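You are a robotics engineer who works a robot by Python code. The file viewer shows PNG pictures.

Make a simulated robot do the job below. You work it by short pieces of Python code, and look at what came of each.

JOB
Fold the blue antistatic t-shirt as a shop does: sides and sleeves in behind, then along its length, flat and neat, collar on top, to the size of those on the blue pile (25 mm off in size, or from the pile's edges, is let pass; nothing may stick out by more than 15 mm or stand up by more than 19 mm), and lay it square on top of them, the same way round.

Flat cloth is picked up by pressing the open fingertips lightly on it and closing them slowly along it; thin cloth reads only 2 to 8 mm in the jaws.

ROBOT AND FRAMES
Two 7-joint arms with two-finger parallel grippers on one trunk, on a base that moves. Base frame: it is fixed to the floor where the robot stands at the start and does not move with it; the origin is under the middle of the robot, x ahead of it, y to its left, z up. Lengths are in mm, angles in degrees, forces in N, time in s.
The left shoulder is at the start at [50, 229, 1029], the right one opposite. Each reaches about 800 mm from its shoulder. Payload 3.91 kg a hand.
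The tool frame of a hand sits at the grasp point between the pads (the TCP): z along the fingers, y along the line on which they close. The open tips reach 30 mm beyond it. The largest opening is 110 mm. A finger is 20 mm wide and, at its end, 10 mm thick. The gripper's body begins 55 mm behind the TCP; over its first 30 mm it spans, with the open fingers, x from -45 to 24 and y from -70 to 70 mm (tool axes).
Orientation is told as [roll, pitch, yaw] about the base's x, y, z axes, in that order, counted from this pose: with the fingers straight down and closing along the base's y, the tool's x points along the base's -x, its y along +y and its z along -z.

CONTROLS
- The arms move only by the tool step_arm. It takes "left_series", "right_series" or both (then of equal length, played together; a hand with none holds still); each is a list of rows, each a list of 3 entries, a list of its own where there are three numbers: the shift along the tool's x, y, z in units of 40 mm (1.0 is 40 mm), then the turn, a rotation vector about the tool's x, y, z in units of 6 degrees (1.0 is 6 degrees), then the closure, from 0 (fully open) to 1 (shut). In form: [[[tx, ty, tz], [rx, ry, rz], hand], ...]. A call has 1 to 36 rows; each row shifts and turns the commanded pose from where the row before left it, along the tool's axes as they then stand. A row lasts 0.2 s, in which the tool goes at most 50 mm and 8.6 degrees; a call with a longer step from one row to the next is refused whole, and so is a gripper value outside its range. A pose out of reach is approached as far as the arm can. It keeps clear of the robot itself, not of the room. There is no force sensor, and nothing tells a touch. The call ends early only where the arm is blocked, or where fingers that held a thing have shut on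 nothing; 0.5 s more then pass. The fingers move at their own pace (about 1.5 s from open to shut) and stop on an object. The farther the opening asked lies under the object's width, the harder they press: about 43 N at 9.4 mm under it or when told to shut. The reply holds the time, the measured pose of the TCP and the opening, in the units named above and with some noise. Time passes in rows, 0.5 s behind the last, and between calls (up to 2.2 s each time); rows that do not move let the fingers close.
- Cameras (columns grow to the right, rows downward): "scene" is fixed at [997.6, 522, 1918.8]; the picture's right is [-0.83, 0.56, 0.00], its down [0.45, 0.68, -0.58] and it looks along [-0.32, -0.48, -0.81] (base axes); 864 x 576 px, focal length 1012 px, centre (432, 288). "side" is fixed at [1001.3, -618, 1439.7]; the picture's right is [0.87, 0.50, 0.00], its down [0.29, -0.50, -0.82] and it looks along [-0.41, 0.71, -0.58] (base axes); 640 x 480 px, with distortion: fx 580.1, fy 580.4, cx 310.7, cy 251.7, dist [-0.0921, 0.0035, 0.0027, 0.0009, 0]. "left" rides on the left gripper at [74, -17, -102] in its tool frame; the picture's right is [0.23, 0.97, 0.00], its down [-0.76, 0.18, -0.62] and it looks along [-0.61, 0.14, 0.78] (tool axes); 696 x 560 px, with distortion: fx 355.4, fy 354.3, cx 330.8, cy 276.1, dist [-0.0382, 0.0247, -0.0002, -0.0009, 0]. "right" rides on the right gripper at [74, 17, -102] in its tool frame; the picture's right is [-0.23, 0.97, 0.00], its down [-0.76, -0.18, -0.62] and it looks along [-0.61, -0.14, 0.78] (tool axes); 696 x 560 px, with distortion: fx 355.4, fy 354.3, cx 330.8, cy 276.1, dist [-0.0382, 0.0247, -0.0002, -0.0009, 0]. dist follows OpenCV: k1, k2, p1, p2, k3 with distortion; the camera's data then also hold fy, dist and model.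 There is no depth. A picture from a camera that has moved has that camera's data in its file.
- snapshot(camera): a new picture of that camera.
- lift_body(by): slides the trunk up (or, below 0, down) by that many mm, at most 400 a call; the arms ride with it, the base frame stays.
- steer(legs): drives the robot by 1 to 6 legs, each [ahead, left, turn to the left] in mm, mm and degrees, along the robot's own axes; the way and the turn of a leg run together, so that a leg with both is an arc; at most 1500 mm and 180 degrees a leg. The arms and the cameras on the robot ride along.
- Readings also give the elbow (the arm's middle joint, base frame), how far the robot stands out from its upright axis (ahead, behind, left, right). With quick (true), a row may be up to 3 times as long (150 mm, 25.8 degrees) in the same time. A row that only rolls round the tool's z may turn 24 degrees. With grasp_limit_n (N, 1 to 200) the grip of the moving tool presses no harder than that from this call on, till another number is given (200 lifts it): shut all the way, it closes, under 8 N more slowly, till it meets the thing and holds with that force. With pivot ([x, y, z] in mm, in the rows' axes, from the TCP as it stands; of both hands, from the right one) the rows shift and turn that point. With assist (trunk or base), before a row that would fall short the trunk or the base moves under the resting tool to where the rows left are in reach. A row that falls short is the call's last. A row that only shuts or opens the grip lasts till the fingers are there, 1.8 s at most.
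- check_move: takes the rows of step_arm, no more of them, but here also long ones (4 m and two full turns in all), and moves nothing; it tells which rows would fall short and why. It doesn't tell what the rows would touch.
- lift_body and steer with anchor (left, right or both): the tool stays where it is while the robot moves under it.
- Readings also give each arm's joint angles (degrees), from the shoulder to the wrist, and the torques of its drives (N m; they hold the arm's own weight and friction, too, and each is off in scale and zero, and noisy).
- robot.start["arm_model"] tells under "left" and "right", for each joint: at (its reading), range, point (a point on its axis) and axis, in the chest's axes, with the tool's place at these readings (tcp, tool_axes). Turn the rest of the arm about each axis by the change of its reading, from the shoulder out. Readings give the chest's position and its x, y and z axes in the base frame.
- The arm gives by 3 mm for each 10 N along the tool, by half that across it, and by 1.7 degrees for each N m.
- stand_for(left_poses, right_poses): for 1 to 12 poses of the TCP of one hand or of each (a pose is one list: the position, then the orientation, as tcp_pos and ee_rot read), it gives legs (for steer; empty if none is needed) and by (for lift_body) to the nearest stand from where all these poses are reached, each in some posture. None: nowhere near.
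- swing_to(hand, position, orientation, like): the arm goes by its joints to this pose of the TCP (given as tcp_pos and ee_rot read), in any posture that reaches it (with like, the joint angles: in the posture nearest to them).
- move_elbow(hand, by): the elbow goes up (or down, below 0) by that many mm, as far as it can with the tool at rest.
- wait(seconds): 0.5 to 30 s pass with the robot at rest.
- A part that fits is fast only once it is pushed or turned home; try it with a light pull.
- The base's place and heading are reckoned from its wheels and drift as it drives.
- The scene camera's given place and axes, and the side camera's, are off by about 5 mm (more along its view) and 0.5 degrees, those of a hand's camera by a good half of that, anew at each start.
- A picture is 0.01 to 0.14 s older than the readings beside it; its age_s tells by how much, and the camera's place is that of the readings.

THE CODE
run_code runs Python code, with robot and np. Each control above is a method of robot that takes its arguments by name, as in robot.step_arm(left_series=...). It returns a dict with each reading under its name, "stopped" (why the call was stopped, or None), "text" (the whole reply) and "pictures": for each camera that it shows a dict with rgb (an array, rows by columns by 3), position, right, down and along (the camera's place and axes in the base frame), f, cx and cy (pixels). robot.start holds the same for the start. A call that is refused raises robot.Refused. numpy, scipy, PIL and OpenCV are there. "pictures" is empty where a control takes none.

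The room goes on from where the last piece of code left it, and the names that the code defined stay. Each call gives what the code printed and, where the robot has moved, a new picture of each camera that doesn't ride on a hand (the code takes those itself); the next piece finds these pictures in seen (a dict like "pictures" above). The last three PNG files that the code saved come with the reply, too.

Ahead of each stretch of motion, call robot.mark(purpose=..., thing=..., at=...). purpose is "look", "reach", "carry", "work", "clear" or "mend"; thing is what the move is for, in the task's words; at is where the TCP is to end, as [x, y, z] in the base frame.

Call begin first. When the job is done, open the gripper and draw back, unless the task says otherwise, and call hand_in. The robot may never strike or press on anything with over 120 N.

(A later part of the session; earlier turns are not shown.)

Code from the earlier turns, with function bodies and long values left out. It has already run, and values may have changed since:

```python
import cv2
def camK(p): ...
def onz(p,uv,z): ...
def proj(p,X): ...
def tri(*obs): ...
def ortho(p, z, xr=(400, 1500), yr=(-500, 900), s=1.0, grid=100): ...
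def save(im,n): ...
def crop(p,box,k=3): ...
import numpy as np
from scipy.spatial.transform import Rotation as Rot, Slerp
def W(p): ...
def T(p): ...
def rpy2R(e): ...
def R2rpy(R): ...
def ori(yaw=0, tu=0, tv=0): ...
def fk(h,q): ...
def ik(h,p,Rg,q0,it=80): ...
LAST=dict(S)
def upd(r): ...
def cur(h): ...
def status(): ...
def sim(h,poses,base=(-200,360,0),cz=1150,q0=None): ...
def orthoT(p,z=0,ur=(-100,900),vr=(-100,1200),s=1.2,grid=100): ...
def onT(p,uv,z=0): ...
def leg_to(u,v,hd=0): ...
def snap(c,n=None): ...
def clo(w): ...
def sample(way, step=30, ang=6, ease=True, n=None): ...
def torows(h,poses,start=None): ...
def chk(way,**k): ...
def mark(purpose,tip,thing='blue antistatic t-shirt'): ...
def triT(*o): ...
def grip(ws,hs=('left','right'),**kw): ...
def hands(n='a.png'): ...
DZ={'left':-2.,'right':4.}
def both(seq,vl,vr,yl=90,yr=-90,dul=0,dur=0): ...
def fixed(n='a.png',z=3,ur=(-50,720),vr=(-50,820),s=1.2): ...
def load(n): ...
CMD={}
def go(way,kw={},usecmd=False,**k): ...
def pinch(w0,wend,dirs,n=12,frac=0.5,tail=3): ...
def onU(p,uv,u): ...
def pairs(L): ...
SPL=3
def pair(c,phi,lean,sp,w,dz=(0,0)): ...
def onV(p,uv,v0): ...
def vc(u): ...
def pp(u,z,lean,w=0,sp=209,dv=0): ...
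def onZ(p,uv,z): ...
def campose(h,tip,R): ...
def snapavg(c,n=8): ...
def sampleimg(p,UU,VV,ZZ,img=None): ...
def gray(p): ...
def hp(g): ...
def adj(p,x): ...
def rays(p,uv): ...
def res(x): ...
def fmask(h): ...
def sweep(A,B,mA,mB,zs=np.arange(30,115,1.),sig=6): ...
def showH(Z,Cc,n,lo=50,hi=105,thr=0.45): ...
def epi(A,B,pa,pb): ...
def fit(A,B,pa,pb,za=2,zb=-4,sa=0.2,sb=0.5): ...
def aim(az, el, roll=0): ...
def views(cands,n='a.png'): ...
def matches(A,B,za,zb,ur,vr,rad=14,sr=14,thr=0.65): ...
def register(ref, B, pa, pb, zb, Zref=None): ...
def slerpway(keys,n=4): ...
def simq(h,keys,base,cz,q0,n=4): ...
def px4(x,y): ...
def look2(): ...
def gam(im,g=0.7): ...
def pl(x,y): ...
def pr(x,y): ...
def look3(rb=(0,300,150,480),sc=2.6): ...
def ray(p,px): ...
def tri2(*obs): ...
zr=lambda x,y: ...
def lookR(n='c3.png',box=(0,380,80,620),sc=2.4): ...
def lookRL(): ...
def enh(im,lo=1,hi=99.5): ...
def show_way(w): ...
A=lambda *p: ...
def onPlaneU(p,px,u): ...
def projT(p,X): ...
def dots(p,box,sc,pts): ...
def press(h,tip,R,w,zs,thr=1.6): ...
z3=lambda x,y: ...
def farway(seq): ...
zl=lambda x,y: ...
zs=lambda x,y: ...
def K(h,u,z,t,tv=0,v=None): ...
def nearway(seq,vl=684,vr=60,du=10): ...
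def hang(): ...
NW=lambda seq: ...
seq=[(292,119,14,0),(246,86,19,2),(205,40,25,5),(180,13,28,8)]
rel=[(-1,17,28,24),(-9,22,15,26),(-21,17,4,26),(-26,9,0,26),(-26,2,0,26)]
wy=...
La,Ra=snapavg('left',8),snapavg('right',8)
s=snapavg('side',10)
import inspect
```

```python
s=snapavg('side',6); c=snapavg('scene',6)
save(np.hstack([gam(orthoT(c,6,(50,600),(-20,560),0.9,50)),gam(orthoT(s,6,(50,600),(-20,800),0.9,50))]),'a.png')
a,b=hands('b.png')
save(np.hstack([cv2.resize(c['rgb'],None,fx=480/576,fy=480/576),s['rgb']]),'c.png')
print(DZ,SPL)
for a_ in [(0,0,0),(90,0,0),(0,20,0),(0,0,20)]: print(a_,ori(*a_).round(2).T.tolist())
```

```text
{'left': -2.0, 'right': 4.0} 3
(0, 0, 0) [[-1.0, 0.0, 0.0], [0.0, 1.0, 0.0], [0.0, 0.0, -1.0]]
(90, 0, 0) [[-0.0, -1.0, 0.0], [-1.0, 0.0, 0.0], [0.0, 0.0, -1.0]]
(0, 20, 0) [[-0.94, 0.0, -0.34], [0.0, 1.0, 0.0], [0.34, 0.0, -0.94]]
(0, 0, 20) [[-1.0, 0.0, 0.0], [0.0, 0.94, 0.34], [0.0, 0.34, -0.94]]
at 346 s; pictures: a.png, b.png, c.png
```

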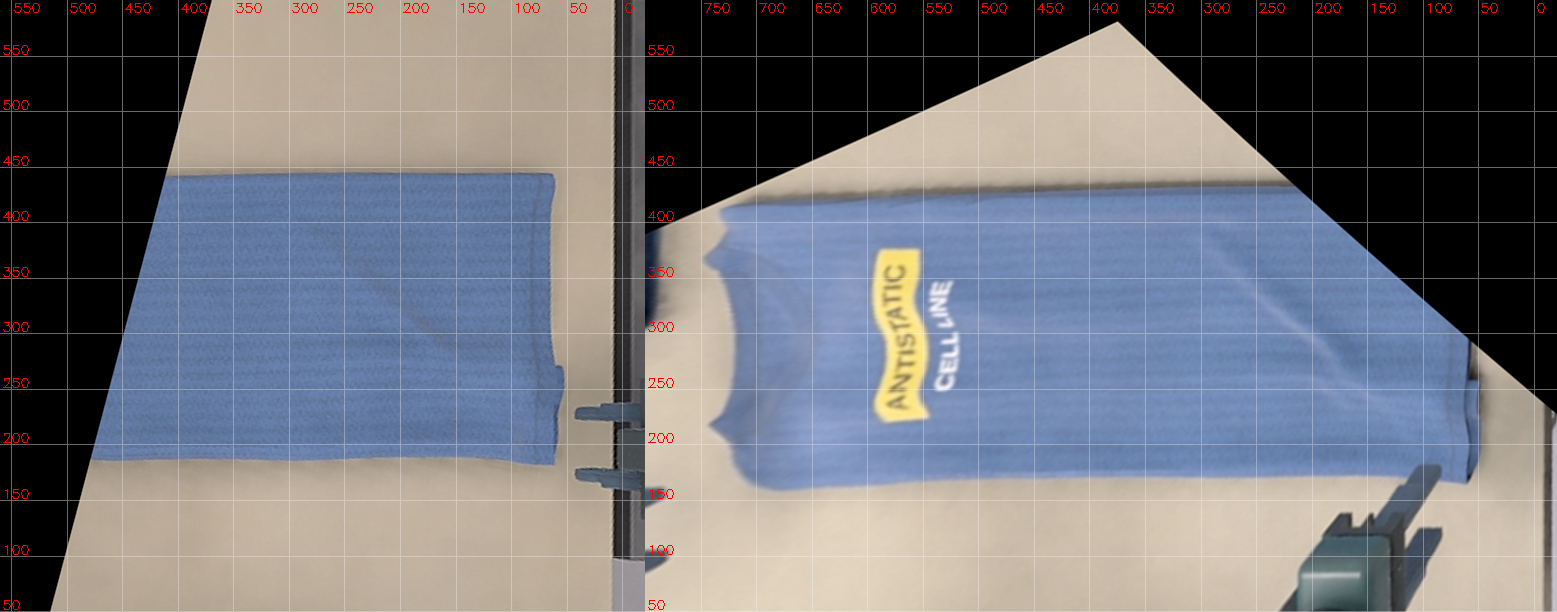

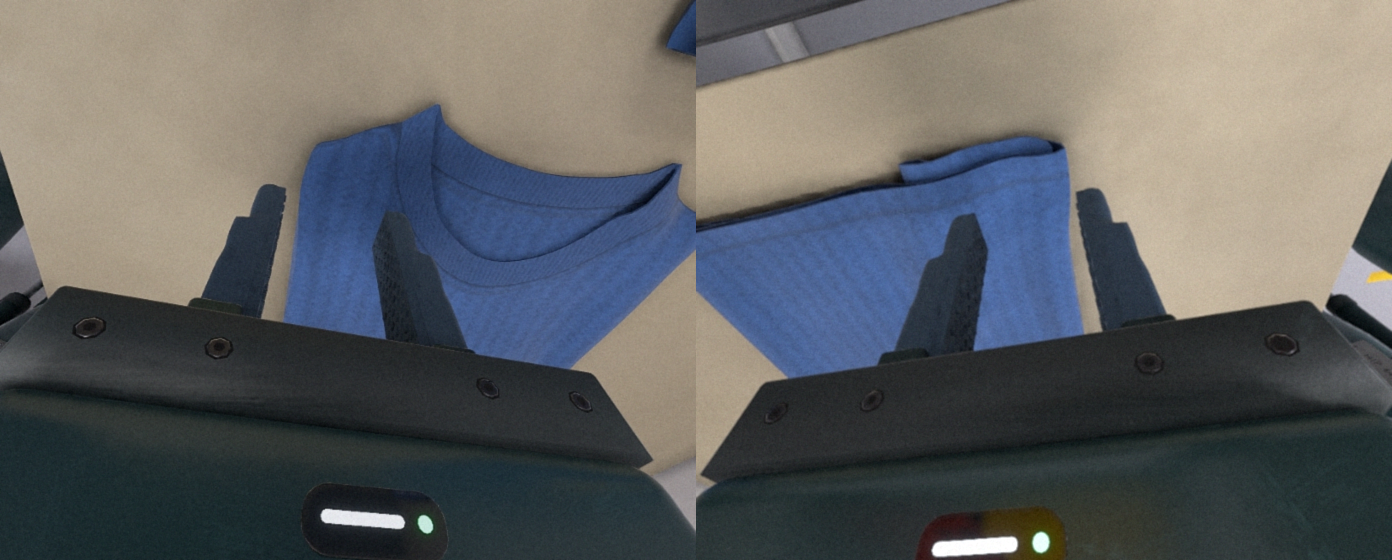

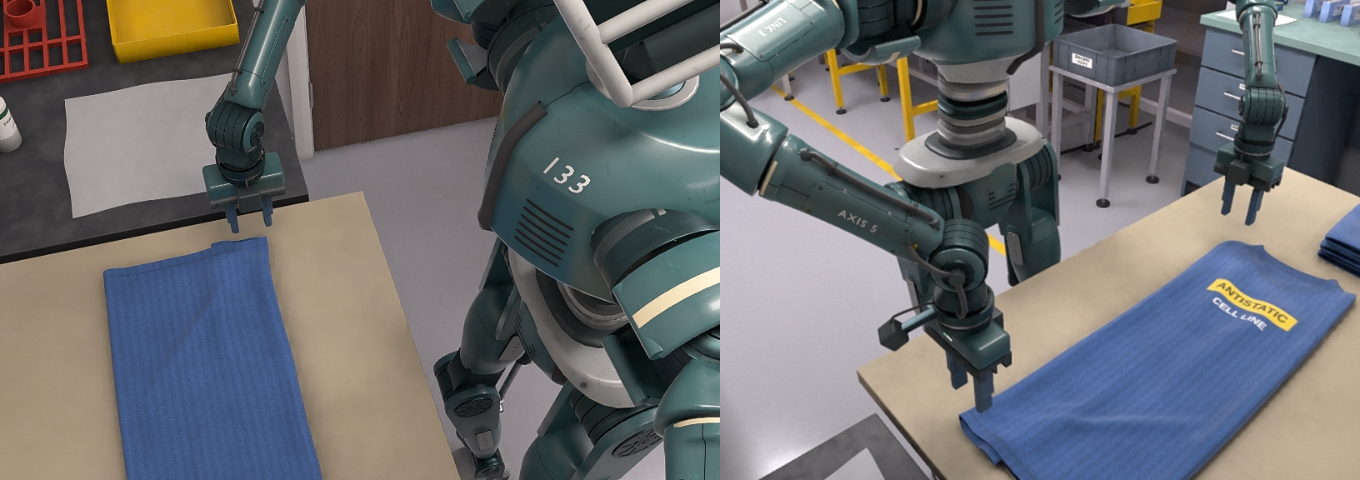

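```python
SP2=12
def pair2(c,phi,lean,sp,w,dz=(0,0),spl=None):
    s_=SP2 if spl is None else spl
    Rz=Rot.from_euler('z',phi,degrees=True).as_matrix(); c=np.array(c,float)
    Rl=Rot.from_euler('y',-lean,degrees=True).as_matrix()
    return ((c+Rz@[0,sp/2,0]+[0,0,DZ['left']+dz[0]],Rz@Rl@ori(-90,0,-s_),clo(w)),(c+Rz@[0,-sp/2,0]+[0,0,DZ['right']+dz[1]],Rz@Rl@ori(90,0,s_),clo(w)))
def pairs2(L,**k):
    P=[pair2(*a,**k) for a in L]; return {'left':[p[0] for p in P],'right':[p[1] for p in P]}
P=pair2((298,384,10),91,0,103,62)
for p in P: print(p[0].round(1),p[1].T.round(2).tolist())
for spl in (4,7,10,13):
    P1=pair2((298,384,70),91,0,103,62,spl=spl); P2=pair2((298,384,10),91,0,103,62,spl=spl)
    way={'left':[((215,540,110),ori(-45,spl/2,0),clo(50)),P1[0],P2[0]],'right':[((300,215,110),ori(135,-spl/2,0),clo(50)),P1[1],P2[1]]}
    print('splay',spl); chk(way)
```

```text
[246.5 383.1   8. ] [[-0.98, -0.02, -0.21], [-0.02, 1.0, -0.0], [0.21, 0.0, -0.98]]
[349.5 384.9  14. ] [[0.98, 0.02, -0.21], [0.02, -1.0, 0.0], [-0.21, -0.0, -0.98]]
splay 4
19 rows: right hand would fall short: row 18, 19 (row 18: the arm is stretched; short by 3.0 mm and 0.0 degrees; the last pose is in reach with the trunk moved by -50.0 mm; with assist the robot looks for a place from which the rows are in reach)
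splay 7
19 rows: right hand would fall short: row 17, 18, 19 (row 17: the arm is stretched; short by 6.0 mm and 0.0 degrees; the last pose is in reach with the trunk moved by -50.0 mm; with assist the robot looks for a place from which the rows are in reach)
splay 10
19 rows: right hand would fall short: row 17, 18, 19 (row 17: the arm is stretched; short by 25.0 mm and 2.0 degrees; the last pose is in reach with the trunk moved by -100.0 mm; with assist the robot looks for a place from which the rows are in reach)
splay 13
19 rows: right hand would fall short: row 16, 17, 18, 19 (row 16: the arm is stretched; short by 15.0 mm and 4.0 degrees; the last pose is in reach with the trunk moved by -150.0 mm; with assist the robot looks for a place from which the rows are in reach)
at 346 s; pictures: scene, side
```

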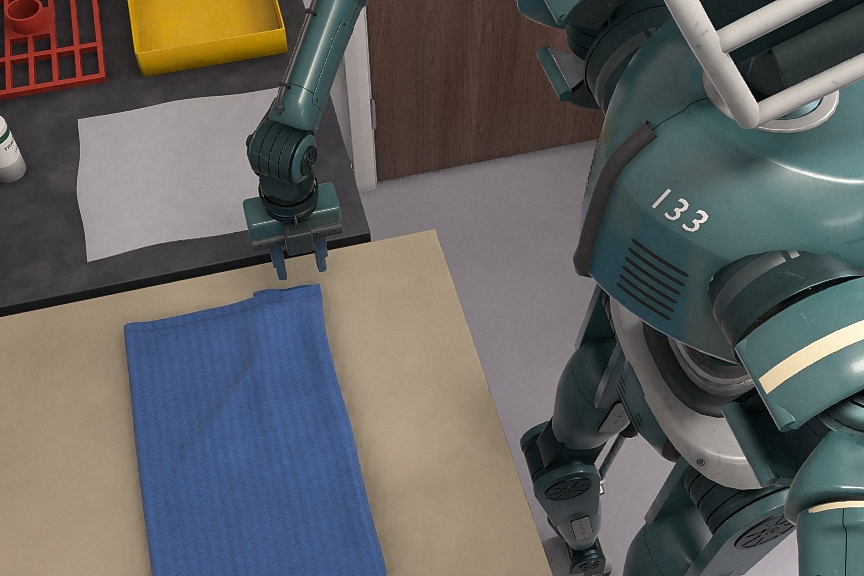

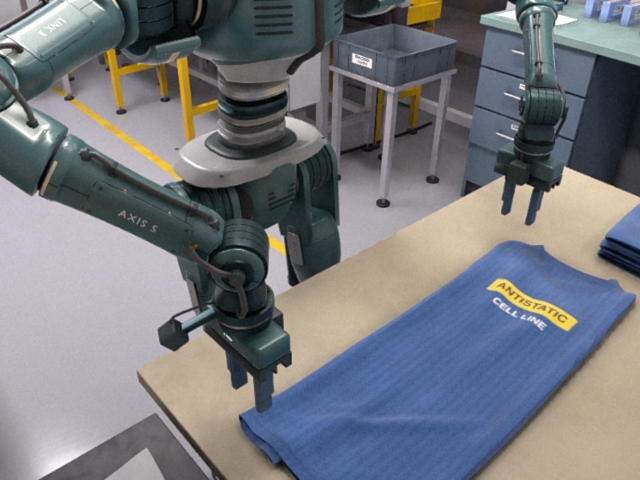

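```python
def segd(a,b,c,d):
    t=np.linspace(0,1,25)[:,None]; P=a+(b-a)*t; Q=c+(d-c)*t
    return np.linalg.norm(P[:,None]-Q[None],axis=2).min()
def simpair(way,base,cz,q0=None,n=4,start=None,verbose=True):
    Rb=Rot.from_euler('z',base[2],degrees=True).as_matrix(); c=np.array([base[0],base[1],cz])
    q={h:np.array((q0 or {}).get(h,LAST[h+'_joint angles']),float) for h in way}
    ws={h:slerpway([start[h] if start else cur(h)]+[(np.array(p,float),R) for p,R,_ in way[h]],n) for h in way}
    for i in range(len(ws['left'])):
        G={};E={}
        for h in way:
            p,R=ws[h][i]; q[h],ep,er,el=ik(h,Rb.T@(p-30*R[:,2]-c),Rb.T@R,q[h])
            x,Rr,pts,axs=fk(h,q[h]); G[h]=[Rb@pts[k]+c for k in(1,3,5)]+[p-85*R[:,2]]; E[h]=ep
        L,Rr=G['left'],G['right']
        d1=segd(Rr[1],Rr[2],L[2],L[3]); d2=segd(Rr[1],Rr[2],L[1],L[2]); d3=segd(L[1],L[2],Rr[2],Rr[3])
        if verbose and(i%n==n-1 or max(E.values())>2):
            print(i,'L',q['left'].round().astype(int),round(E['left']),'R',q['right'].round().astype(int),round(E['right']),'clear',round(d1),round(d2),round(d3),'elb',L[1].round(),Rr[1].round())
    return q,{h:ws[h][-1] for h in way},G
x,Rr,pts,axs=fk('right',LAST['right_joint angles']); print(np.round(pts), np.round(x))
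for base,cz in [((-196,371,0),380),((-196,371,0),330),((-172,371,0),350),((-172,280,0),350),((-172,220,0),350),((-172,280,0),310)]:
    P1=pair2((298,384,70),91,0,103,62,spl=8); P2=pair2((298,384,10),91,0,103,62,spl=8)
    way={'left':[((215,540,110),ori(-45,4,0),clo(50)),P1[0],P2[0]],'right':[((300,215,110),ori(135,-4,0),clo(50)),P1[1],P2[1]]}
    print(base,cz); q,_,G=simpair(way,base,cz); print('   wrists',G['left'][2].round(),G['right'][2].round())
```

```text
[[  50. -165.    0.]
 [  50. -229.    0.]
 [  93. -311.   -6.]
 [ 208. -495.  -30.]
 [ 272. -447.  -87.]
 [ 381. -316. -198.]
 [ 382. -316. -253.]] [ 382. -316. -388.]
(-196, 371, 0) 380
3 L [  95   46 -106  117   84  -76   26] 0 R [  95   32 -107   87   99  -79  -82] 0 clear 345 345 345 elb [ 83. 809. 394.] [126.  -7. 400.]
7 L [  87   16 -103   97   77  -76   85] 0 R [  85   -5 -103   40  102  -84 -136] 0 clear 111 111 162 elb [156. 668. 358.] [160. 189. 350.]
11 L [  81   15 -107   93   71  -70   85] 0 R [  78   -9 -104   31  100  -80 -141] 0 clear 106 106 162 elb [154. 660. 325.] [150. 210. 314.]
   wrists [216. 383. 226.] [380. 385. 232.]
(-196, 371, 0) 330
3 L [ 102   47 -104  117   91  -80   25] 0 R [ 100   33 -105   88  102  -84  -82] 0 clear 345 345 345 elb [ 78. 812. 371.] [121. -11. 372.]
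7 L [  95   17 -103  100   84  -77   85] 0 R [  90   -4 -101   44  104  -88 -134] 0 clear 112 112 161 elb [156. 670. 351.] [162. 181. 327.]
11 L [  89   15 -108   97   78  -71   86] 0 R [  84   -6 -103   40  101  -83 -137] 0 clear 111 111 162 elb [158. 663. 319.] [159. 191. 294.]
   wrists [216. 383. 226.] [380. 385. 232.]
(-172, 371, 0) 350
3 L [  99   48 -104  123   87  -79   29] 0 R [  99   35 -106   94  100  -81  -78] 0 clear 345 345 345 elb [ 97. 818. 380.] [139. -22. 386.]
7 L [  91   17 -103  104   80  -77   90] 0 R [  89    0 -102   54  103  -85 -128] 0 clear 126 126 162 elb [180. 674. 351.] [188. 159. 342.]
11 L [  85   16 -107  101   73  -72   90] 0 R [  83   -2 -104   50  100  -80 -131] 0 clear 125 125 162 elb [180. 666. 319.] [185. 170. 308.]
   wrists [216. 383. 226.] [380. 385. 232.]
(-172, 280, 0) 350
3 L [ 102   65 -108  124   87  -79   14] 0 R [  96   22 -102   88  100  -82  -71] 0 clear 345 345 345 elb [ 26. 781. 374.] [172. -45. 378.]
7 L [  93   34 -106  114   78  -75   83] 0 R [  84  -22  -94   23   96  -90 -136] 3 clear 110 110 163 elb [146. 666. 359.] [157. 186. 321.]
8 L [  91   34 -107  113   76  -74   83] 0 R [  82  -22  -91   22   90  -90 -137] 9 clear 114 114 165 elb [147. 664. 351.] [155. 186. 310.]
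9 L [  90   33 -108  112   75  -73   84] 0 R [  80  -22  -90   20   89  -88 -138] 16 clear 117 117 167 elb [148. 662. 343.] [154. 186. 302.]
10 L [  88   33 -109  111   73  -71   84] 0 R [  78  -22  -90   18   87  -87 -139] 23 clear 122 122 169 elb [149. 660. 335.] [152. 186. 294.]
11 L [  87   32 -110  110   71  -70   84] 0 R [  77  -22  -90   17   86  -85 -140] 31 clear 126 126 171 elb [150. 658. 327.] [151. 186. 286.]
   wrists [216. 383. 226.] [391. 357. 229.]
(-172, 220, 0) 350
3 L [ 103   74 -108  121   87  -80    2] 0 R [  94   12 -100   80  100  -83  -68] 0 clear 345 345 345 elb [-20. 742. 367.] [185. -53. 371.]
7 L [  94   45 -107  118   78  -74   76] 0 R [  83  -22  -90    6   90  -88 -140] 70 clear 210 210 190 elb [111. 654. 361.] [156. 126. 318.]
8 L [  93   44 -109  117   76  -72   76] 0 R [  82  -22  -90   10   89  -87 -138] 97 clear 199 199 188 elb [113. 653. 354.] [155. 126. 309.]
9 L [  91   44 -109  116   74  -71   77] 0 R [  80  -22  -90    4   88  -85 -141] 80 clear 215 215 191 elb [114. 651. 347.] [154. 126. 301.]
10 L [  89   43 -110  115   72  -69   77] 0 R [  78  -22  -90   17   87  -84 -134] 122 clear 171 171 177 elb [116. 648. 340.] [152. 126. 293.]
11 L [  88   43 -111  114   70  -68   78] 0 R [  76  -22  -89    3   86  -82 -142] 89 clear 216 216 191 elb [118. 646. 333.] [150. 126. 285.]
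   wrists [216. 383. 226.] [423. 234. 219.]
(-172, 280, 0) 310
3 L [ 107   65 -105  124   92  -84   13] 0 R [ 100   22 -100   88  103  -86  -71] 0 clear 345 345 345 elb [ 22. 782. 348.] [169. -46. 357.]
7 L [  99   34 -105  115   85  -77   82] 0 R [  90  -21  -97   26  102  -92 -134] 0 clear 111 111 162 elb [142. 667. 348.] [160. 180. 307.]
10 L [  95   33 -108  114   79  -73   84] 0 R [  83  -22  -93   22   94  -90 -136] 4 clear 111 111 164 elb [147. 663. 325.] [156. 186. 277.]
11 L [  93   33 -110  113   77  -72   84] 0 R [  81  -22  -90   21   90  -89 -137] 11 clear 115 115 166 elb [149. 661. 318.] [155. 186. 267.]
   wrists [216. 383. 226.] [385. 376. 231.]
at 346 s; pictures: none, as the robot has not moved
```

```python
SP2=8
for base in [(-172,400,0),(-172,440,0)]:
    cz=352
    P1=pair2((298,384,70),91,0,103,62); P2=pair2((298,384,10),91,0,103,62)
    way={'left':[((215,540,110),ori(-45,4,0),clo(50)),P1[0],P2[0]],'right':[((300,215,110),ori(135,-4,0),clo(50)),P1[1],P2[1]]}
    print(base,cz); q,st,G=simpair(way,base,cz)
    st={h:(st[h][0]+[0,0,130],st[h][1]) for h in st}
    q,st,G=simpair(pairs2([((298,384,280),91,0,103,0),((298,384,385),91,0,103,0),((310,base[1],400),45,10,103,0),((330,base[1],410),0,25,103,0)]),base,482,q,start=st)
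print('lay')
st={h:(st[h][0]+[6,931-440,0],st[h][1]) for h in st}
pq=lambda u,z,lean,w=0,sp=103,dv=0:((u,vc(u)+dv,z),0.8,lean,sp,w)
q,st,G=simpair(pairs2([pq(400,418,35),pq(560,418,60),pq(682,400,72)]),(-168,931,0),480,q,start=st)
st={h:(st[h][0]+[0,0,-72],st[h][1]) for h in st}
q,st,G=simpair(pairs2([pq(*a) for a in[(626,325,62),(560,262,52),(500,203,46),(400,104,36),(368,78,35),(331,68,35),(327,77,31),(315,82,14),(299,63,0)]]),(-168,931,0),408,q,start=st)
```

```text
(-172, 400, 0) 352
3 L [  98   43 -103  121   87  -79   33] 0 R [ 100   40 -107   95  100  -81  -81] 0 clear 345 345 345 elb [118. 825. 380.] [127. -12. 388.]
7 L [  90   12 -102  100   80  -78   91] 0 R [  90    6 -103   60  103  -84 -128] 0 clear 126 126 162 elb [185. 675. 349.] [188. 160. 347.]
11 L [  84   11 -107   96   74  -73   91] 0 R [  84    4 -105   55  100  -79 -131] 0 clear 126 126 162 elb [184. 668. 316.] [186. 170. 314.]
3 L [ 98  13 -96 101  88 -85  89] 0 R [  97    6  -99   61  107  -91 -128] 0 clear 124 124 162 elb [182. 680. 521.] [186. 156. 518.]
7 L [107  13 -87  97  99 -94  85] 0 R [ 107    4  -95   55  112 -101 -129] 0 clear 116 118 162 elb [171. 678. 572.] [176. 168. 569.]
11 L [107  21 -86 101  95 -96  34] 0 R [109  21 -94  76 113 -85 -80] 0 clear 163 164 162 elb [161. 722. 571.] [159.  80. 577.]
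15 L [105  30 -85 104  84 -84 -16] 0 R [ 120   29 -102  103   94  -72  -17] 0 clear 163 164 162 elb [148. 764. 555.] [124.  40. 619.]
(-172, 440, 0) 352
3 L [  96   35 -101  118   87  -80   38] 0 R [ 100   45 -108   96   99  -81  -86] 0 clear 345 345 345 elb [142. 831. 378.] [108.   5. 388.]
7 L [  89    5 -101   93   80  -79   91] 0 R [  91   12 -104   65  103  -83 -130] 0 clear 124 124 162 elb [188. 676. 344.] [185. 164. 352.]
11 L [  84    4 -106   90   75  -74   91] 0 R [  85   10 -106   62  100  -78 -131] 0 clear 125 125 162 elb [186. 669. 312.] [185. 174. 320.]
3 L [ 97   6 -94  95  88 -86  90] 0 R [  98   13 -100   67  107  -90 -129] 0 clear 122 122 162 elb [187. 681. 516.] [182. 160. 522.]
7 L [106   5 -86  90  98 -95  86] 0 R [ 107   11  -97   61  113 -101 -130] 0 clear 115 116 162 elb [176. 679. 568.] [173. 171. 572.]
11 L [106  21 -85 101  94 -97  34] 0 R [110  21 -96  76 114 -85 -80] 0 clear 163 164 162 elb [162. 762. 567.] [158. 120. 582.]
15 L [104  29 -84 104  83 -85 -16] 0 R [ 122   28 -104  103   95  -70  -17] 0 clear 163 164 162 elb [149. 804. 550.] [121.  81. 626.]
lay
3 L [103  26 -86  96  72 -79 -19] 0 R [ 120   28 -107   97   86  -64  -21] 0 clear 163 164 162 elb [ 162. 1276.  548.] [130. 574. 616.]
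7 L [ 97  18 -92  73  45 -54 -22] 0 R [ 109   18 -112   74   56  -43  -16] 0 clear 163 164 162 elb [ 181. 1235.  514.] [168. 621. 572.]
11 L [ 88 -11 -88   7  55 -20 -53] 1 R [  92   -5 -109   17   70  -18  -47] 0 clear 163 165 163 elb [ 182. 1080.  473.] [189. 749. 484.]
3 L [ 93   8 -93  48  48 -42 -32] 0 R [ 102    9 -113   50   64  -32  -28] 0 clear 163 164 162 elb [ 191. 1182.  423.] [186. 673. 465.]
7 L [ 91  16 -94  67  49 -52 -25] 0 R [ 103   16 -115   69   62  -40  -19] 0 clear 163 164 162 elb [ 186. 1225.  410.] [179. 635. 469.]
11 L [ 87  21 -96  81  46 -57 -17] 0 R [ 102   20 -117   83   57  -44   -9] 0 clear 163 164 162 elb [ 179. 1251.  391.] [174. 611. 460.]
15 L [  79   25 -100   95   42  -62   -6] 0 R [  95   24 -120   98   49  -49    4] 0 clear 163 164 162 elb [ 166. 1273.  350.] [172. 591. 426.]
19 L [  76   26 -101  100   38  -63   -1] 0 R [  93   25 -121  102   43  -51    9] 0 clear 163 164 162 elb [ 160. 1278.  335.] [170. 586. 411.]
23 L [  74   27 -103  107   33  -67    4] 0 R [  91   27 -122  109   37  -55   15] 0 clear 163 164 162 elb [ 155. 1284.  326.] [167. 578. 402.]
27 L [  76   27 -101  107   40  -67    1] 0 R [  93   27 -121  109   46  -54   11] 0 clear 163 164 162 elb [ 157. 1285.  335.] [167. 578. 415.]
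31 L [ 79  26 -97  99  66 -69 -12] 0 R [  97   25 -120  101   78  -52  -11] 0 clear 163 164 162 elb [ 163. 1278.  350.] [169. 585. 434.]
35 L [ 77  23 -95  89  81 -72 -23] 0 R [  93   23 -117   91   96  -57  -26] 0 clear 163 164 162 elb [ 166. 1264.  338.] [174. 596. 413.]
at 346 s; pictures: none, as the robot has not moved
```

```python
mark('reach',(298,384,5))
r=upd(robot.steer(legs=[leg_to(-174,410)])); print(r['stopped']); status()
P1=pair2((298,384,195),91,0,103,62)
way={'left':[((215,590,150),ori(-55,3,0),clo(50)),P1[0]],'right':[((280,190,150),ori(125,-3,0),clo(50)),P1[1]]}
chk(way)
```

```text
None
left tip [197.2 726.6  59.8] z [ 0.  0. -1.] -x [-0. -1. -0.] w 40.6 q [81.1, 63.8, -118.9, 108.4, 72.1, -56.9, -38.8] tq [10.2, 0.83, 4.73, -0.21, -0.08, 0.0, 0.2] elb [ 26. 908. 449.]
right tip [205.5  91.4  63.3] z [ 0.01 -0.   -1.  ] -x [ 0.01  1.   -0.  ] w 40.4 q [82.6, 62.1, -119.5, 106.8, 74.0, -56.8, -39.5] tq [7.31, 1.44, 7.78, 1.44, -0.04, -0.02, 0.0] elb [ 30. -87. 451.]
chest [-175.3  409.3  481.9] base [453.2, 216.7, -19.4] t 347.3 stopped None
17 rows: every row is in reach
at 347 s; pictures: scene, side
```

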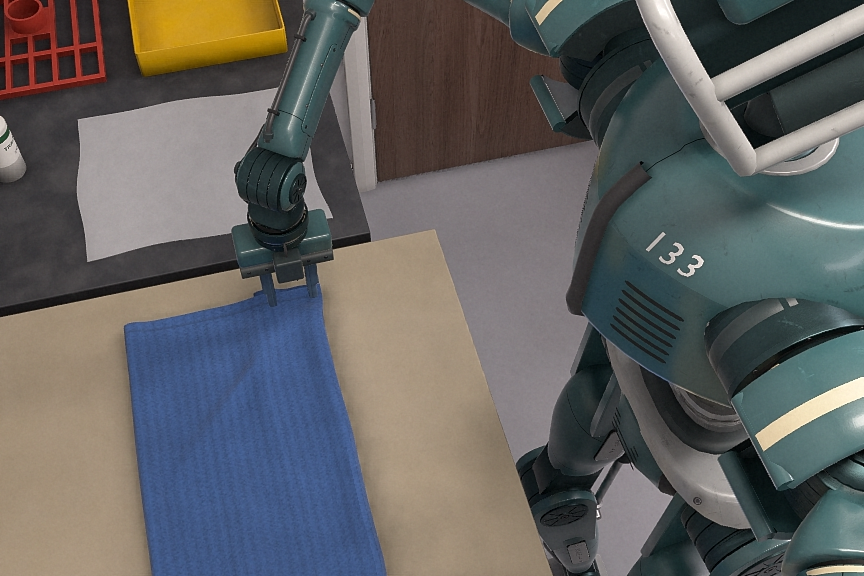

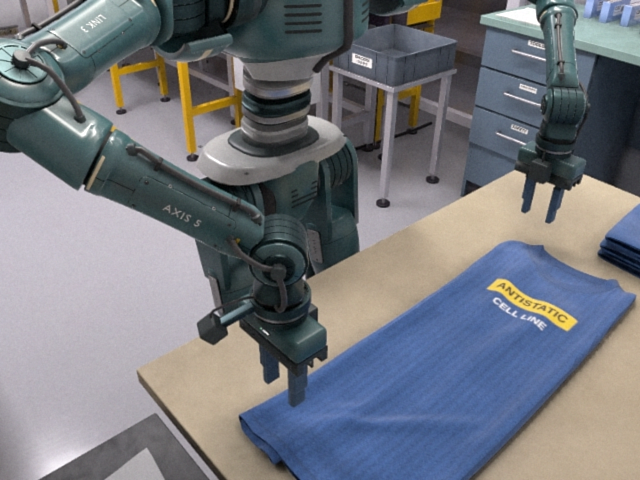

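```python
La=snapavg('left',4); Ra=snapavg('right',4)
save(np.hstack([gam(orthoT(La,6,(80,520),(600,900),0.6,50)),gam(orthoT(Ra,6,(80,520),(-50,250),0.6,50))]),'a.png')
go(way)
Lb=snapavg('left',4); Rb_=snapavg('right',4)
save(np.hstack([Lb['rgb'],Rb_['rgb']]),'b.png')
save(np.vstack([gam(orthoT(Lb,6,(100,520),(-20,900),0.8,50)),gam(orthoT(Rb_,6,(100,520),(-20,900),0.8,50))]),'c.png')
```

```text
left tip [245.9 383.4 193.1] z [ 0.14  0.01 -0.99] -x [0.99 0.01 0.14] w 62.5 q [84.4, 11.4, -96.7, 98.0, 75.3, -83.1, 89.4] tq [13.88, -0.28, 6.01, -0.81, -0.18, 0.03, 0.21] elb [182. 679. 450.]
right tip [350.3 384.8 199.3] z [-0.14 -0.   -0.99] -x [-0.99 -0.02  0.14] w 60.5 q [88.9, 6.1, -102.0, 58.7, 101.6, -84.3, -129.9] tq [11.58, 0.14, 8.02, -0.73, 0.12, -0.17, -0.06] elb [184. 165. 472.]
chest [-175.3  409.2  481.7] base [453.4, 216.9, -19.4] t 351.9 stopped None
at 352 s; pictures: scene, side, a.png, b.png, c.png
```

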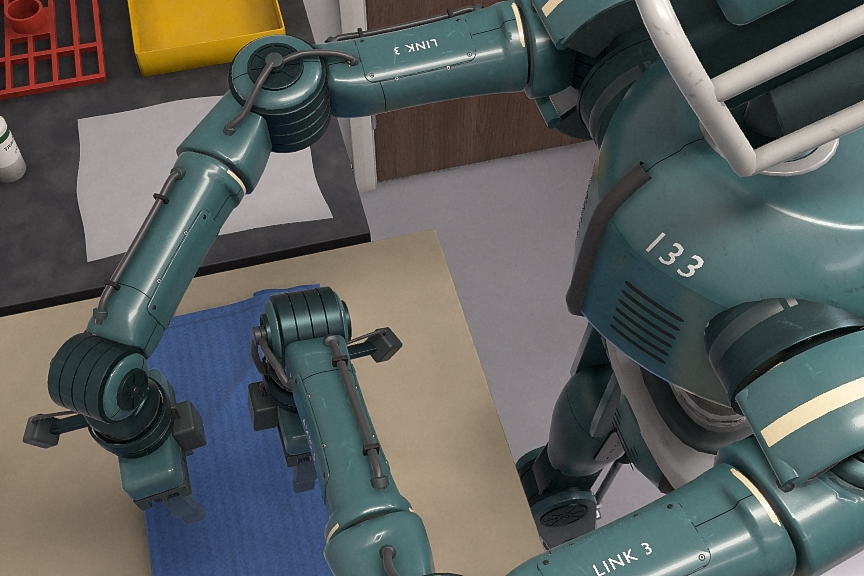

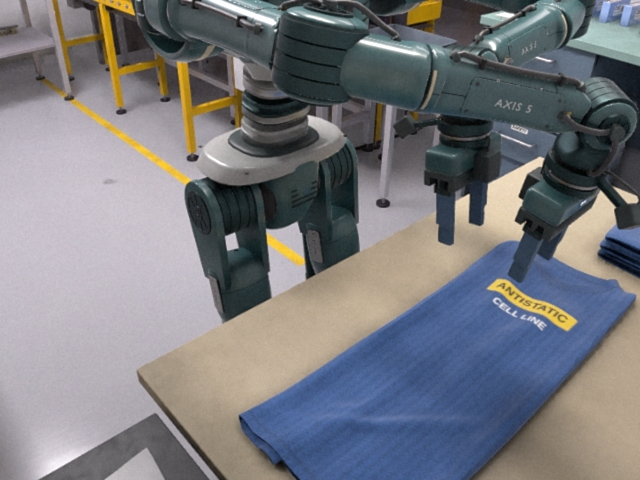

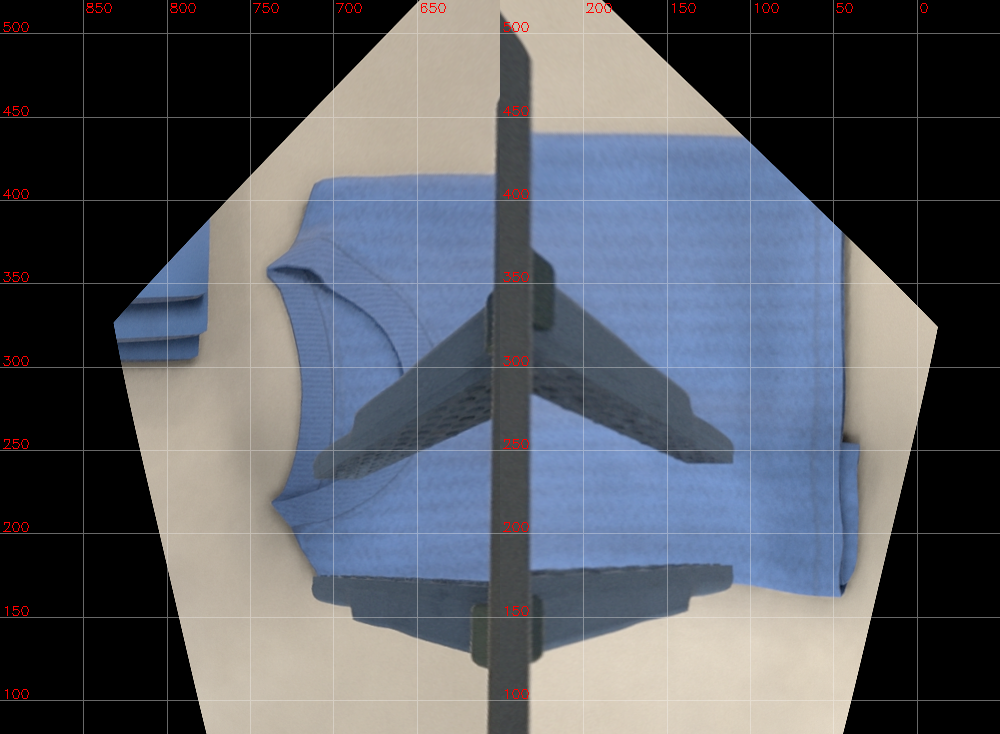

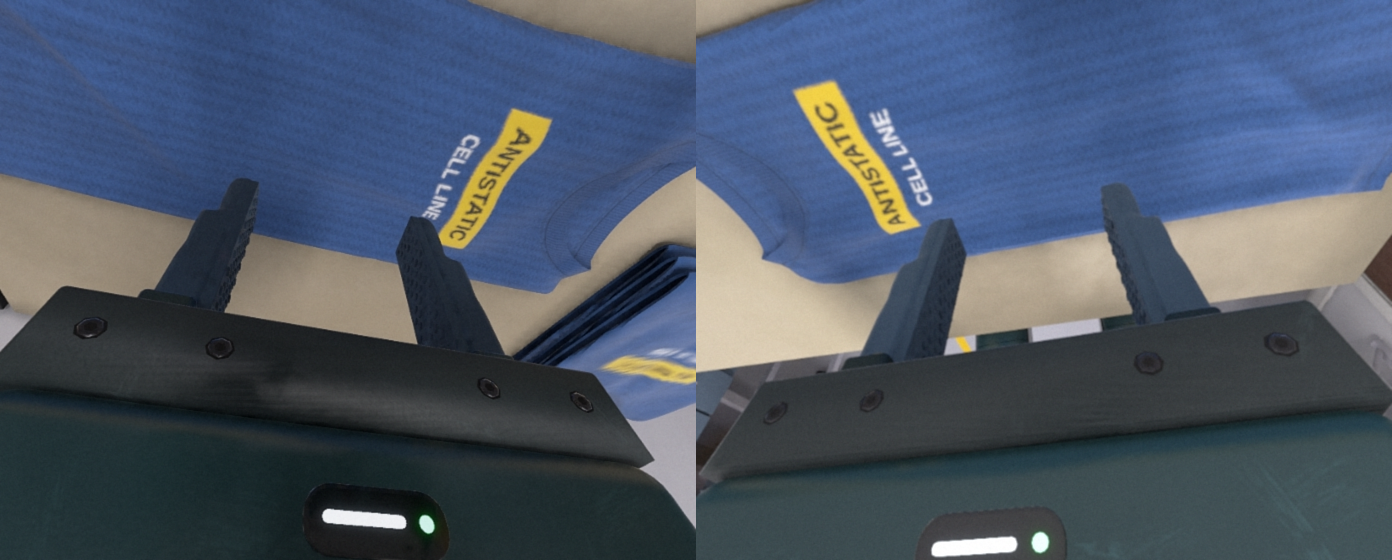

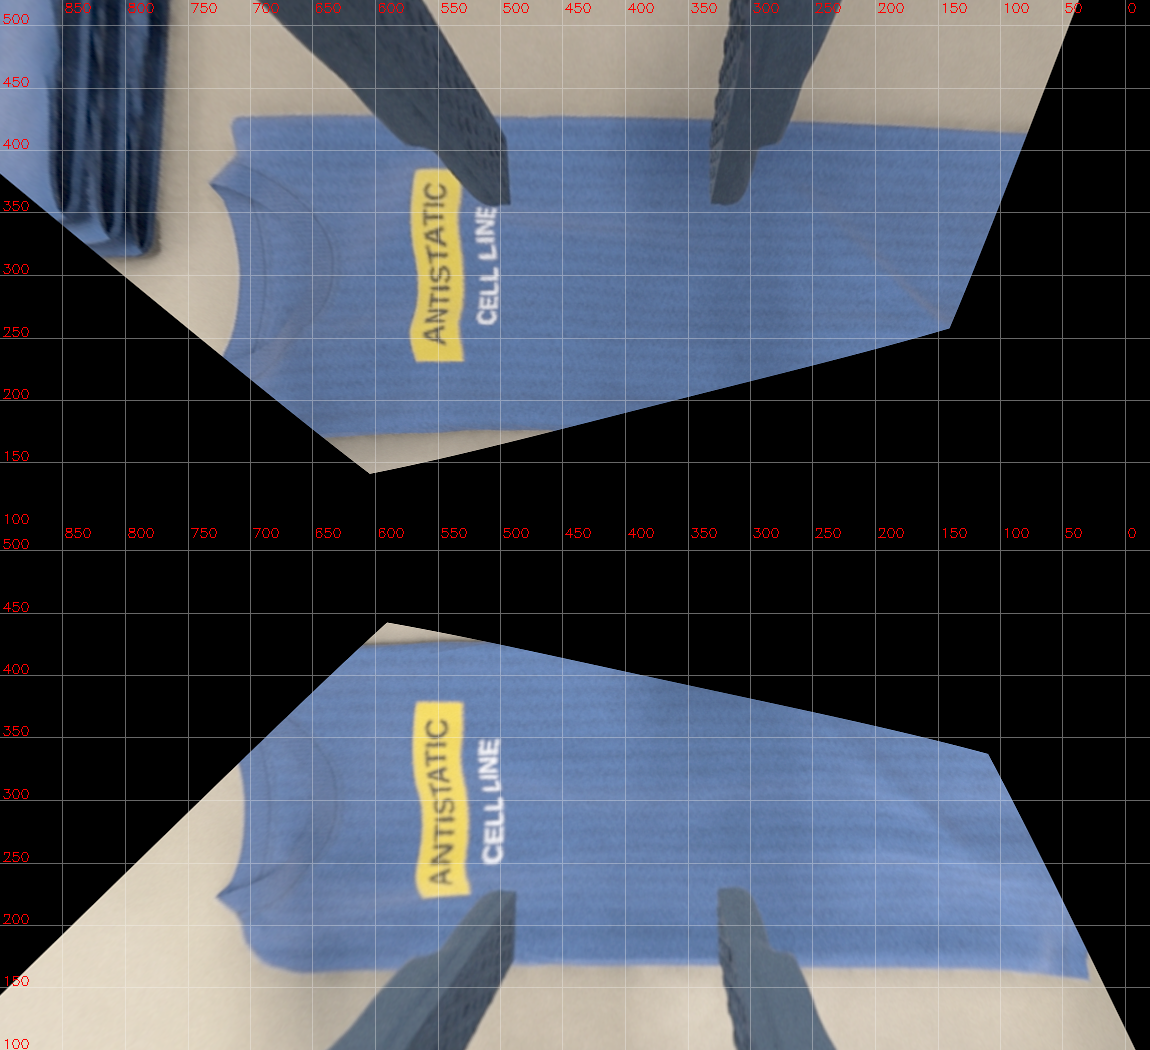

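```python
r=upd(robot.lift_body(by=-130)); status()
s=snapavg('side',6); c=snapavg('scene',4)
def ftips(h):
    p,R=cur(h); w=LAST[h+'_grip_width']
    return [p+R[:,1]*sy*(w/2+5)+R[:,0]*sx*10 for sy in(-1,1) for sx in(-1,1)]
pts=ftips('left')+ftips('right')
save(np.hstack([dots(s,(180,420,340,640),3,pts),dots(c,(336,576,130,400),3,pts)]),'a.png')
Lc=snapavg('left',4); Rc=snapavg('right',4)
save(np.vstack([gam(orthoT(Lc,6,(100,520),(-20,900),0.8,50)),gam(orthoT(Rc,6,(100,520),(-20,900),0.8,50))]),'c.png')
```

```text
left tip [246.2 383.2  63.7] z [ 0.14  0.01 -0.99] -x [0.99 0.02 0.14] w 62.5 q [84.9, 11.3, -97.3, 97.9, 75.6, -82.5, 89.5] tq [13.41, -1.24, 5.85, -1.16, -0.26, 0.1, 0.21] elb [182. 678. 323.]
right tip [349.9 384.7  69.8] z [-0.14 -0.   -0.99] -x [-0.99 -0.02  0.14] w 60.5 q [89.3, 6.0, -102.9, 58.8, 102.4, -83.8, -129.9] tq [11.41, 0.3, 7.35, -1.15, -0.01, 0.0, -0.04] elb [184. 166. 345.]
chest [-175.3  409.2  352.9] base [453.3, 216.9, -19.4] t 354.0 stopped None
at 354 s; pictures: scene, side, a.png, c.png
```

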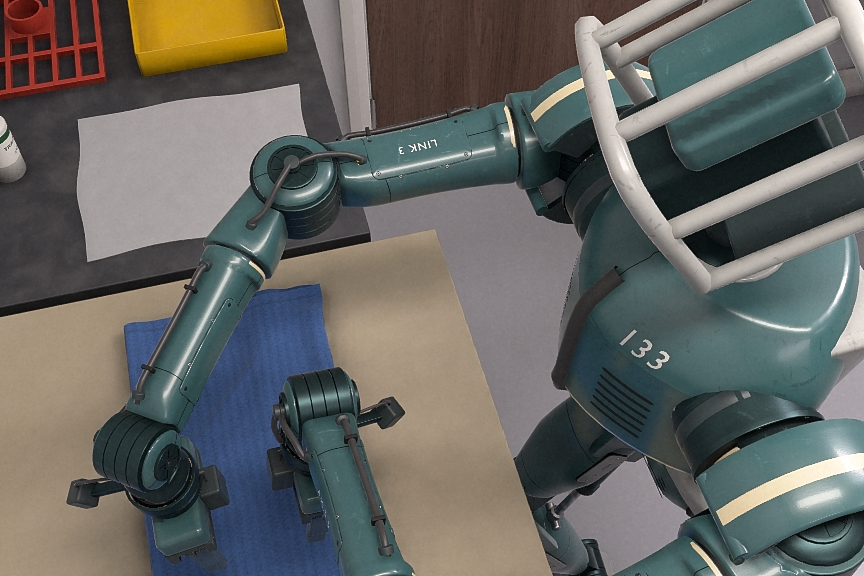

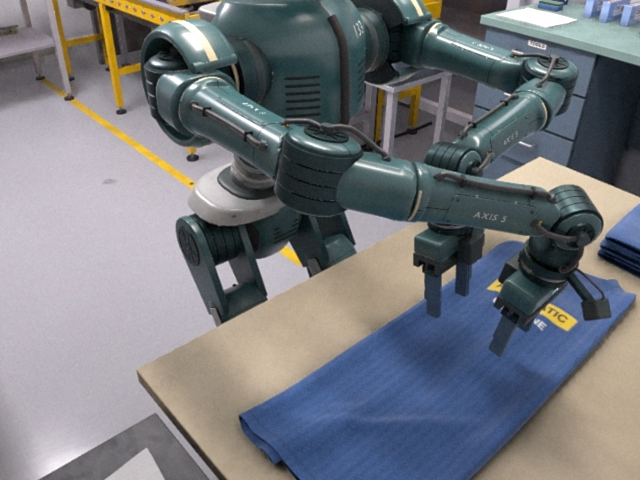

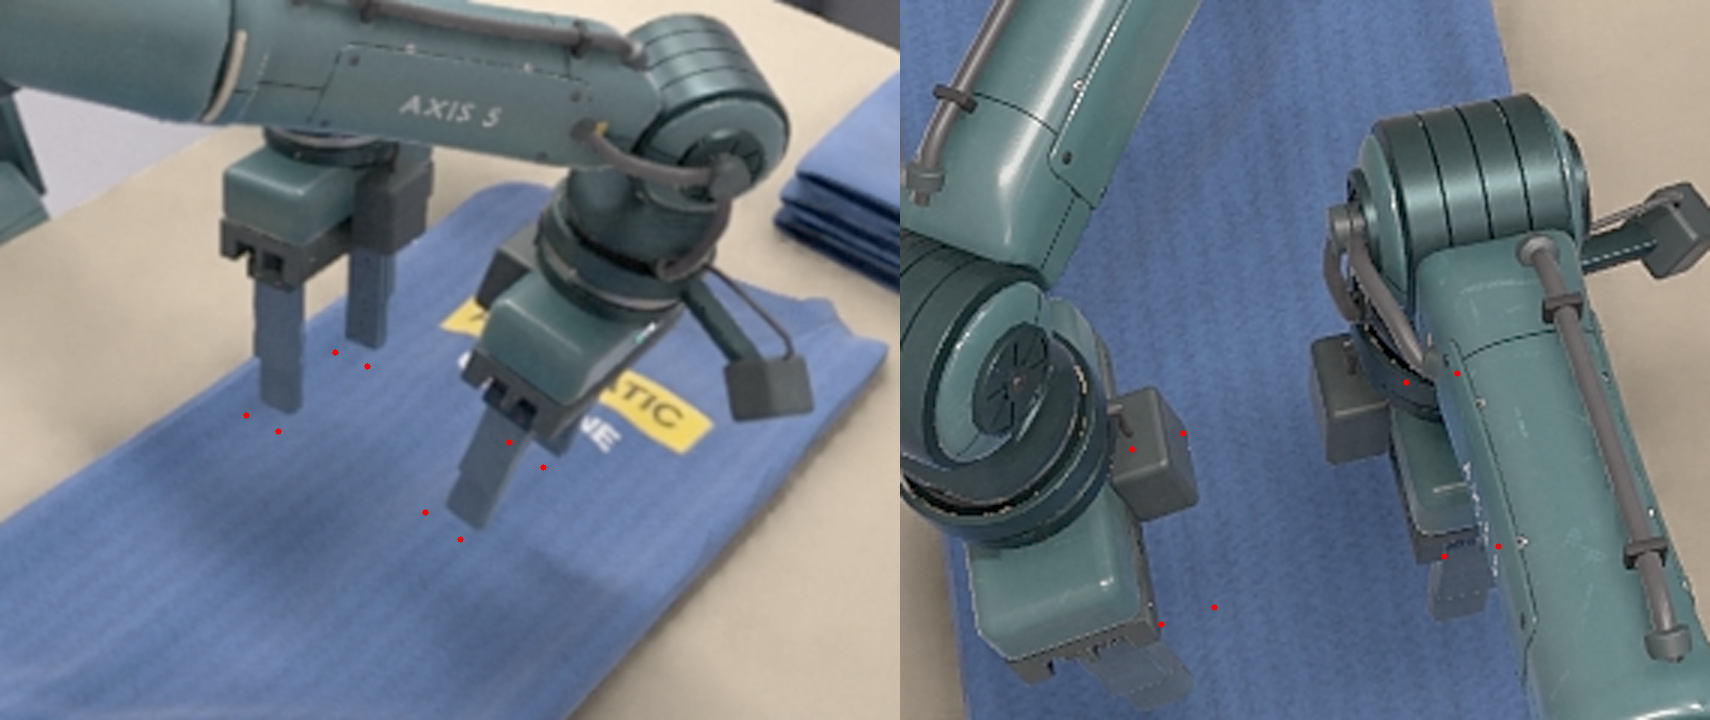

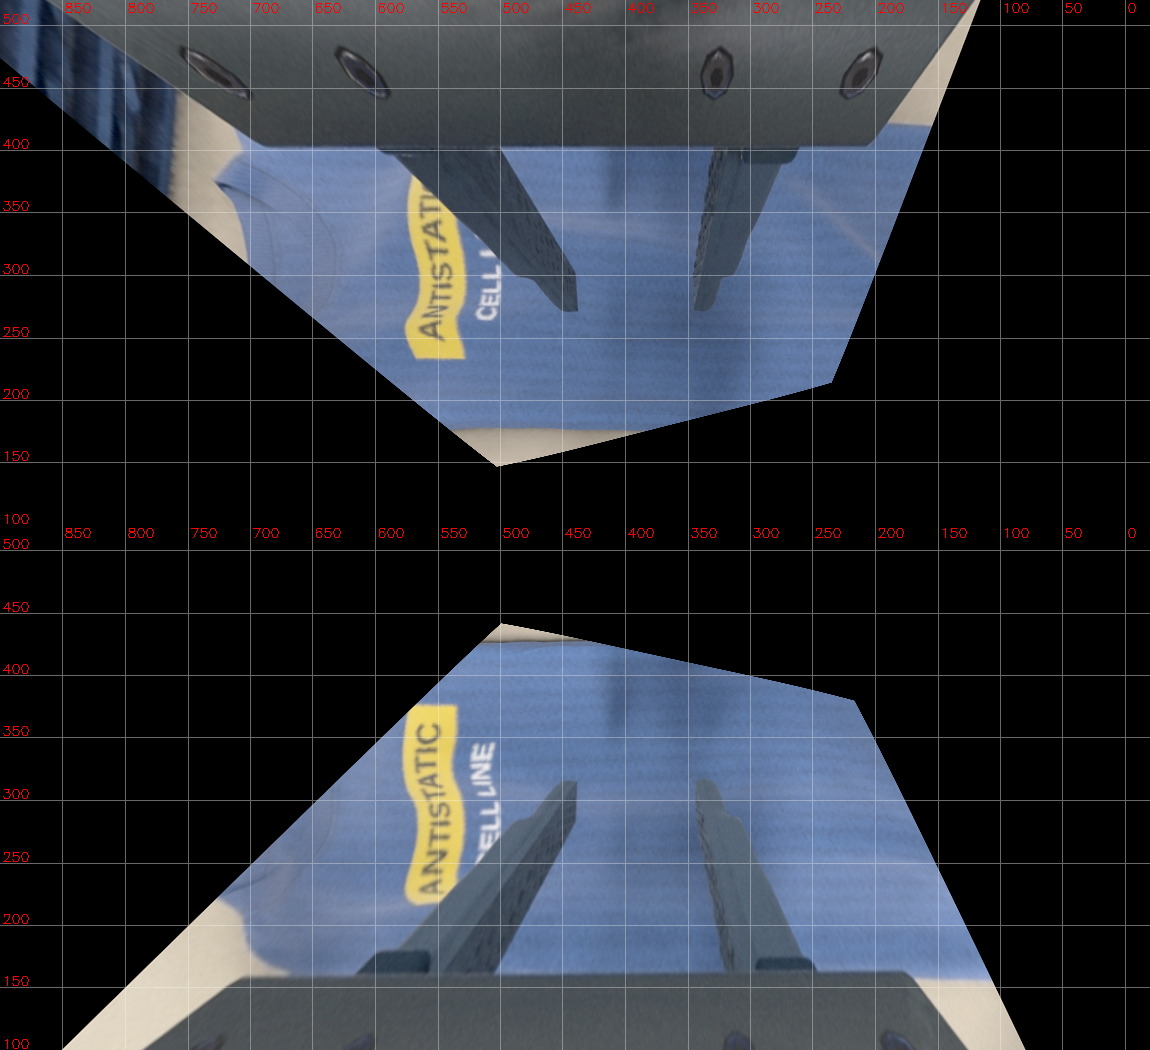

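```python
mark('reach',(300,370,3))
PC=(300.5,370); PH=90.5; SPC=97
def pz(zl,zr,w): 
    a,b=pair2((PC[0],PC[1],0),PH,0,SPC,w); return ((A(a[0][0],a[0][1],zl),a[1],a[2]),(A(b[0][0],b[0][1],zr),b[1],b[2]))
k=[pz(20,25,62),pz(2,7,62)]
go({'left':[x[0] for x in k],'right':[x[1] for x in k]},step=18)
print([CMD[h][0].round(1) for h in('left','right')])
a,b=hands('a.png')
```

```text
left tip [251.3 369.6   1.8] z [ 0.14 -0.   -0.99] -x [0.99 0.01 0.14] w 61.6 q [78.4, 7.9, -100.9, 90.7, 69.9, -77.3, 87.6] tq [13.39, -1.72, 5.1, -0.63, -0.07, -0.02, 0.27] elb [178. 660. 287.]
right tip [349.4 370.5   7.8] z [-0.14 -0.   -0.99] -x [-0.99 -0.01  0.14] w 60.5 q [82.8, 6.6, -104.0, 56.5, 98.4, -79.0, -131.7] tq [10.51, 0.23, 6.4, -0.44, -0.08, 0.13, 0.02] elb [181. 162. 309.]
chest [-175.8  409.2  352.9] base [453.4, 216.9, -19.4] t 356.0 stopped None
[array([252. , 369.6,   2. ]), array([349. , 370.4,   7. ])]
at 356 s; pictures: scene, side, a.png
```

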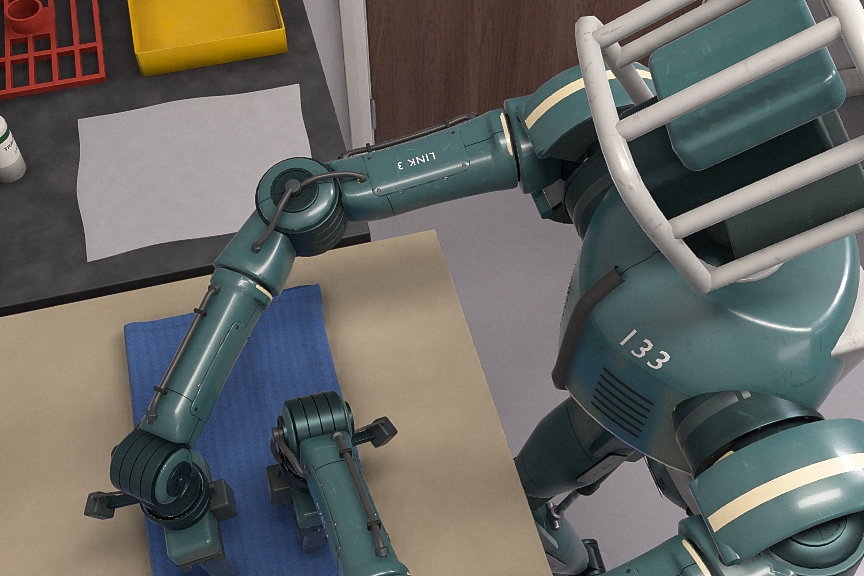

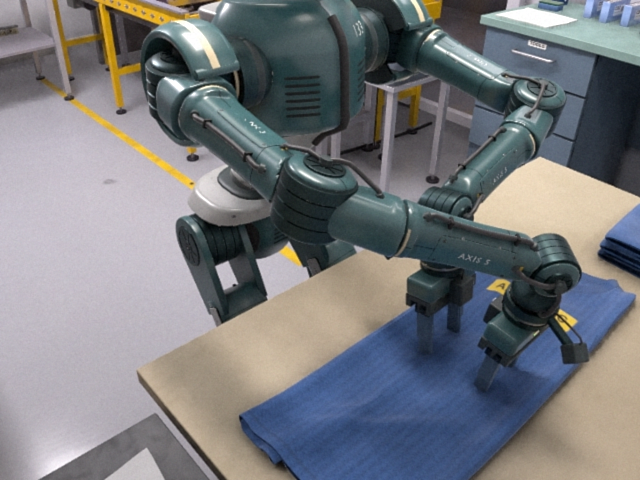

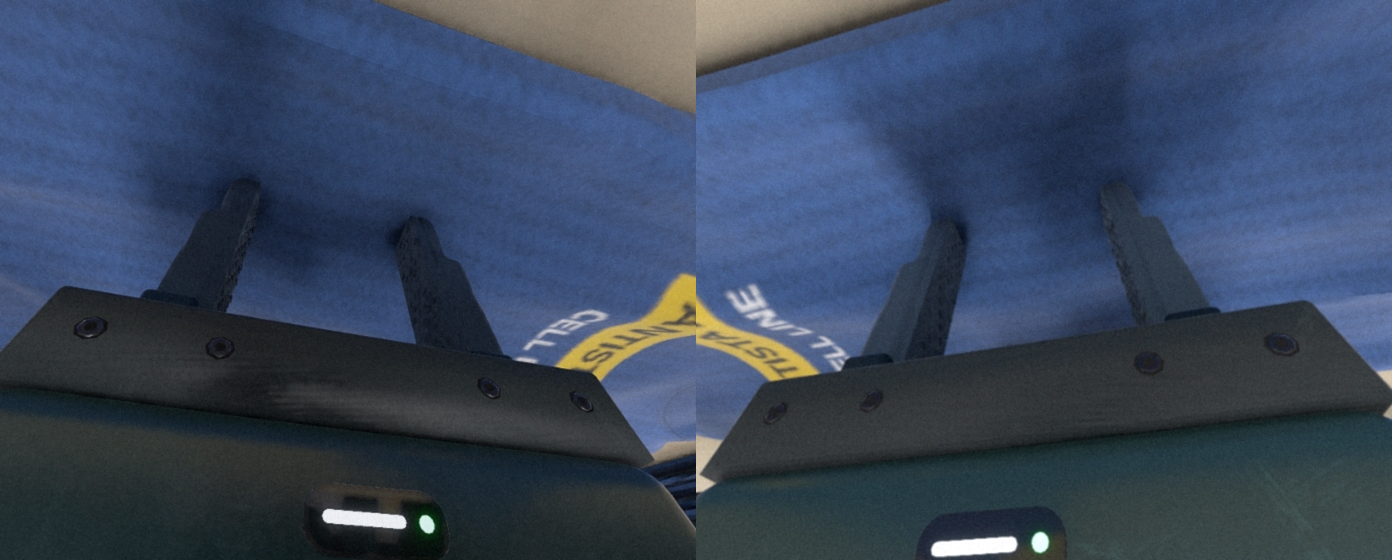

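```python
k=[pz(-2.5,3,62)]
go({'left':[x[0] for x in k],'right':[x[1] for x in k]},usecmd=True,ease=False)
print([round(cur(h)[0][2]-CMD[h][0][2],1) for h in('left','right')])
```

```text
left tip [251.3 369.5   0.9] z [ 0.14  0.   -0.99] -x [0.99 0.01 0.14] w 61.5 q [78.2, 7.7, -101.0, 90.4, 69.7, -77.3, 87.6] tq [11.19, -1.87, 3.35, -0.6, 0.34, 0.14, 0.23] elb [178. 658. 286.]
right tip [349.5 370.5   7.1] z [-0.14 -0.   -0.99] -x [-0.99 -0.01  0.14] w 60.5 q [82.6, 6.5, -104.0, 56.2, 98.3, -78.9, -131.9] tq [8.09, 0.06, 4.53, -0.94, -0.38, 0.56, -0.05] elb [181. 163. 308.]
chest [-176.9  409.2  353.2] base [453.3, 216.9, -19.4] t 356.5 stopped None
[np.float64(3.4), np.float64(4.1)]
at 357 s; pictures: scene, side
```

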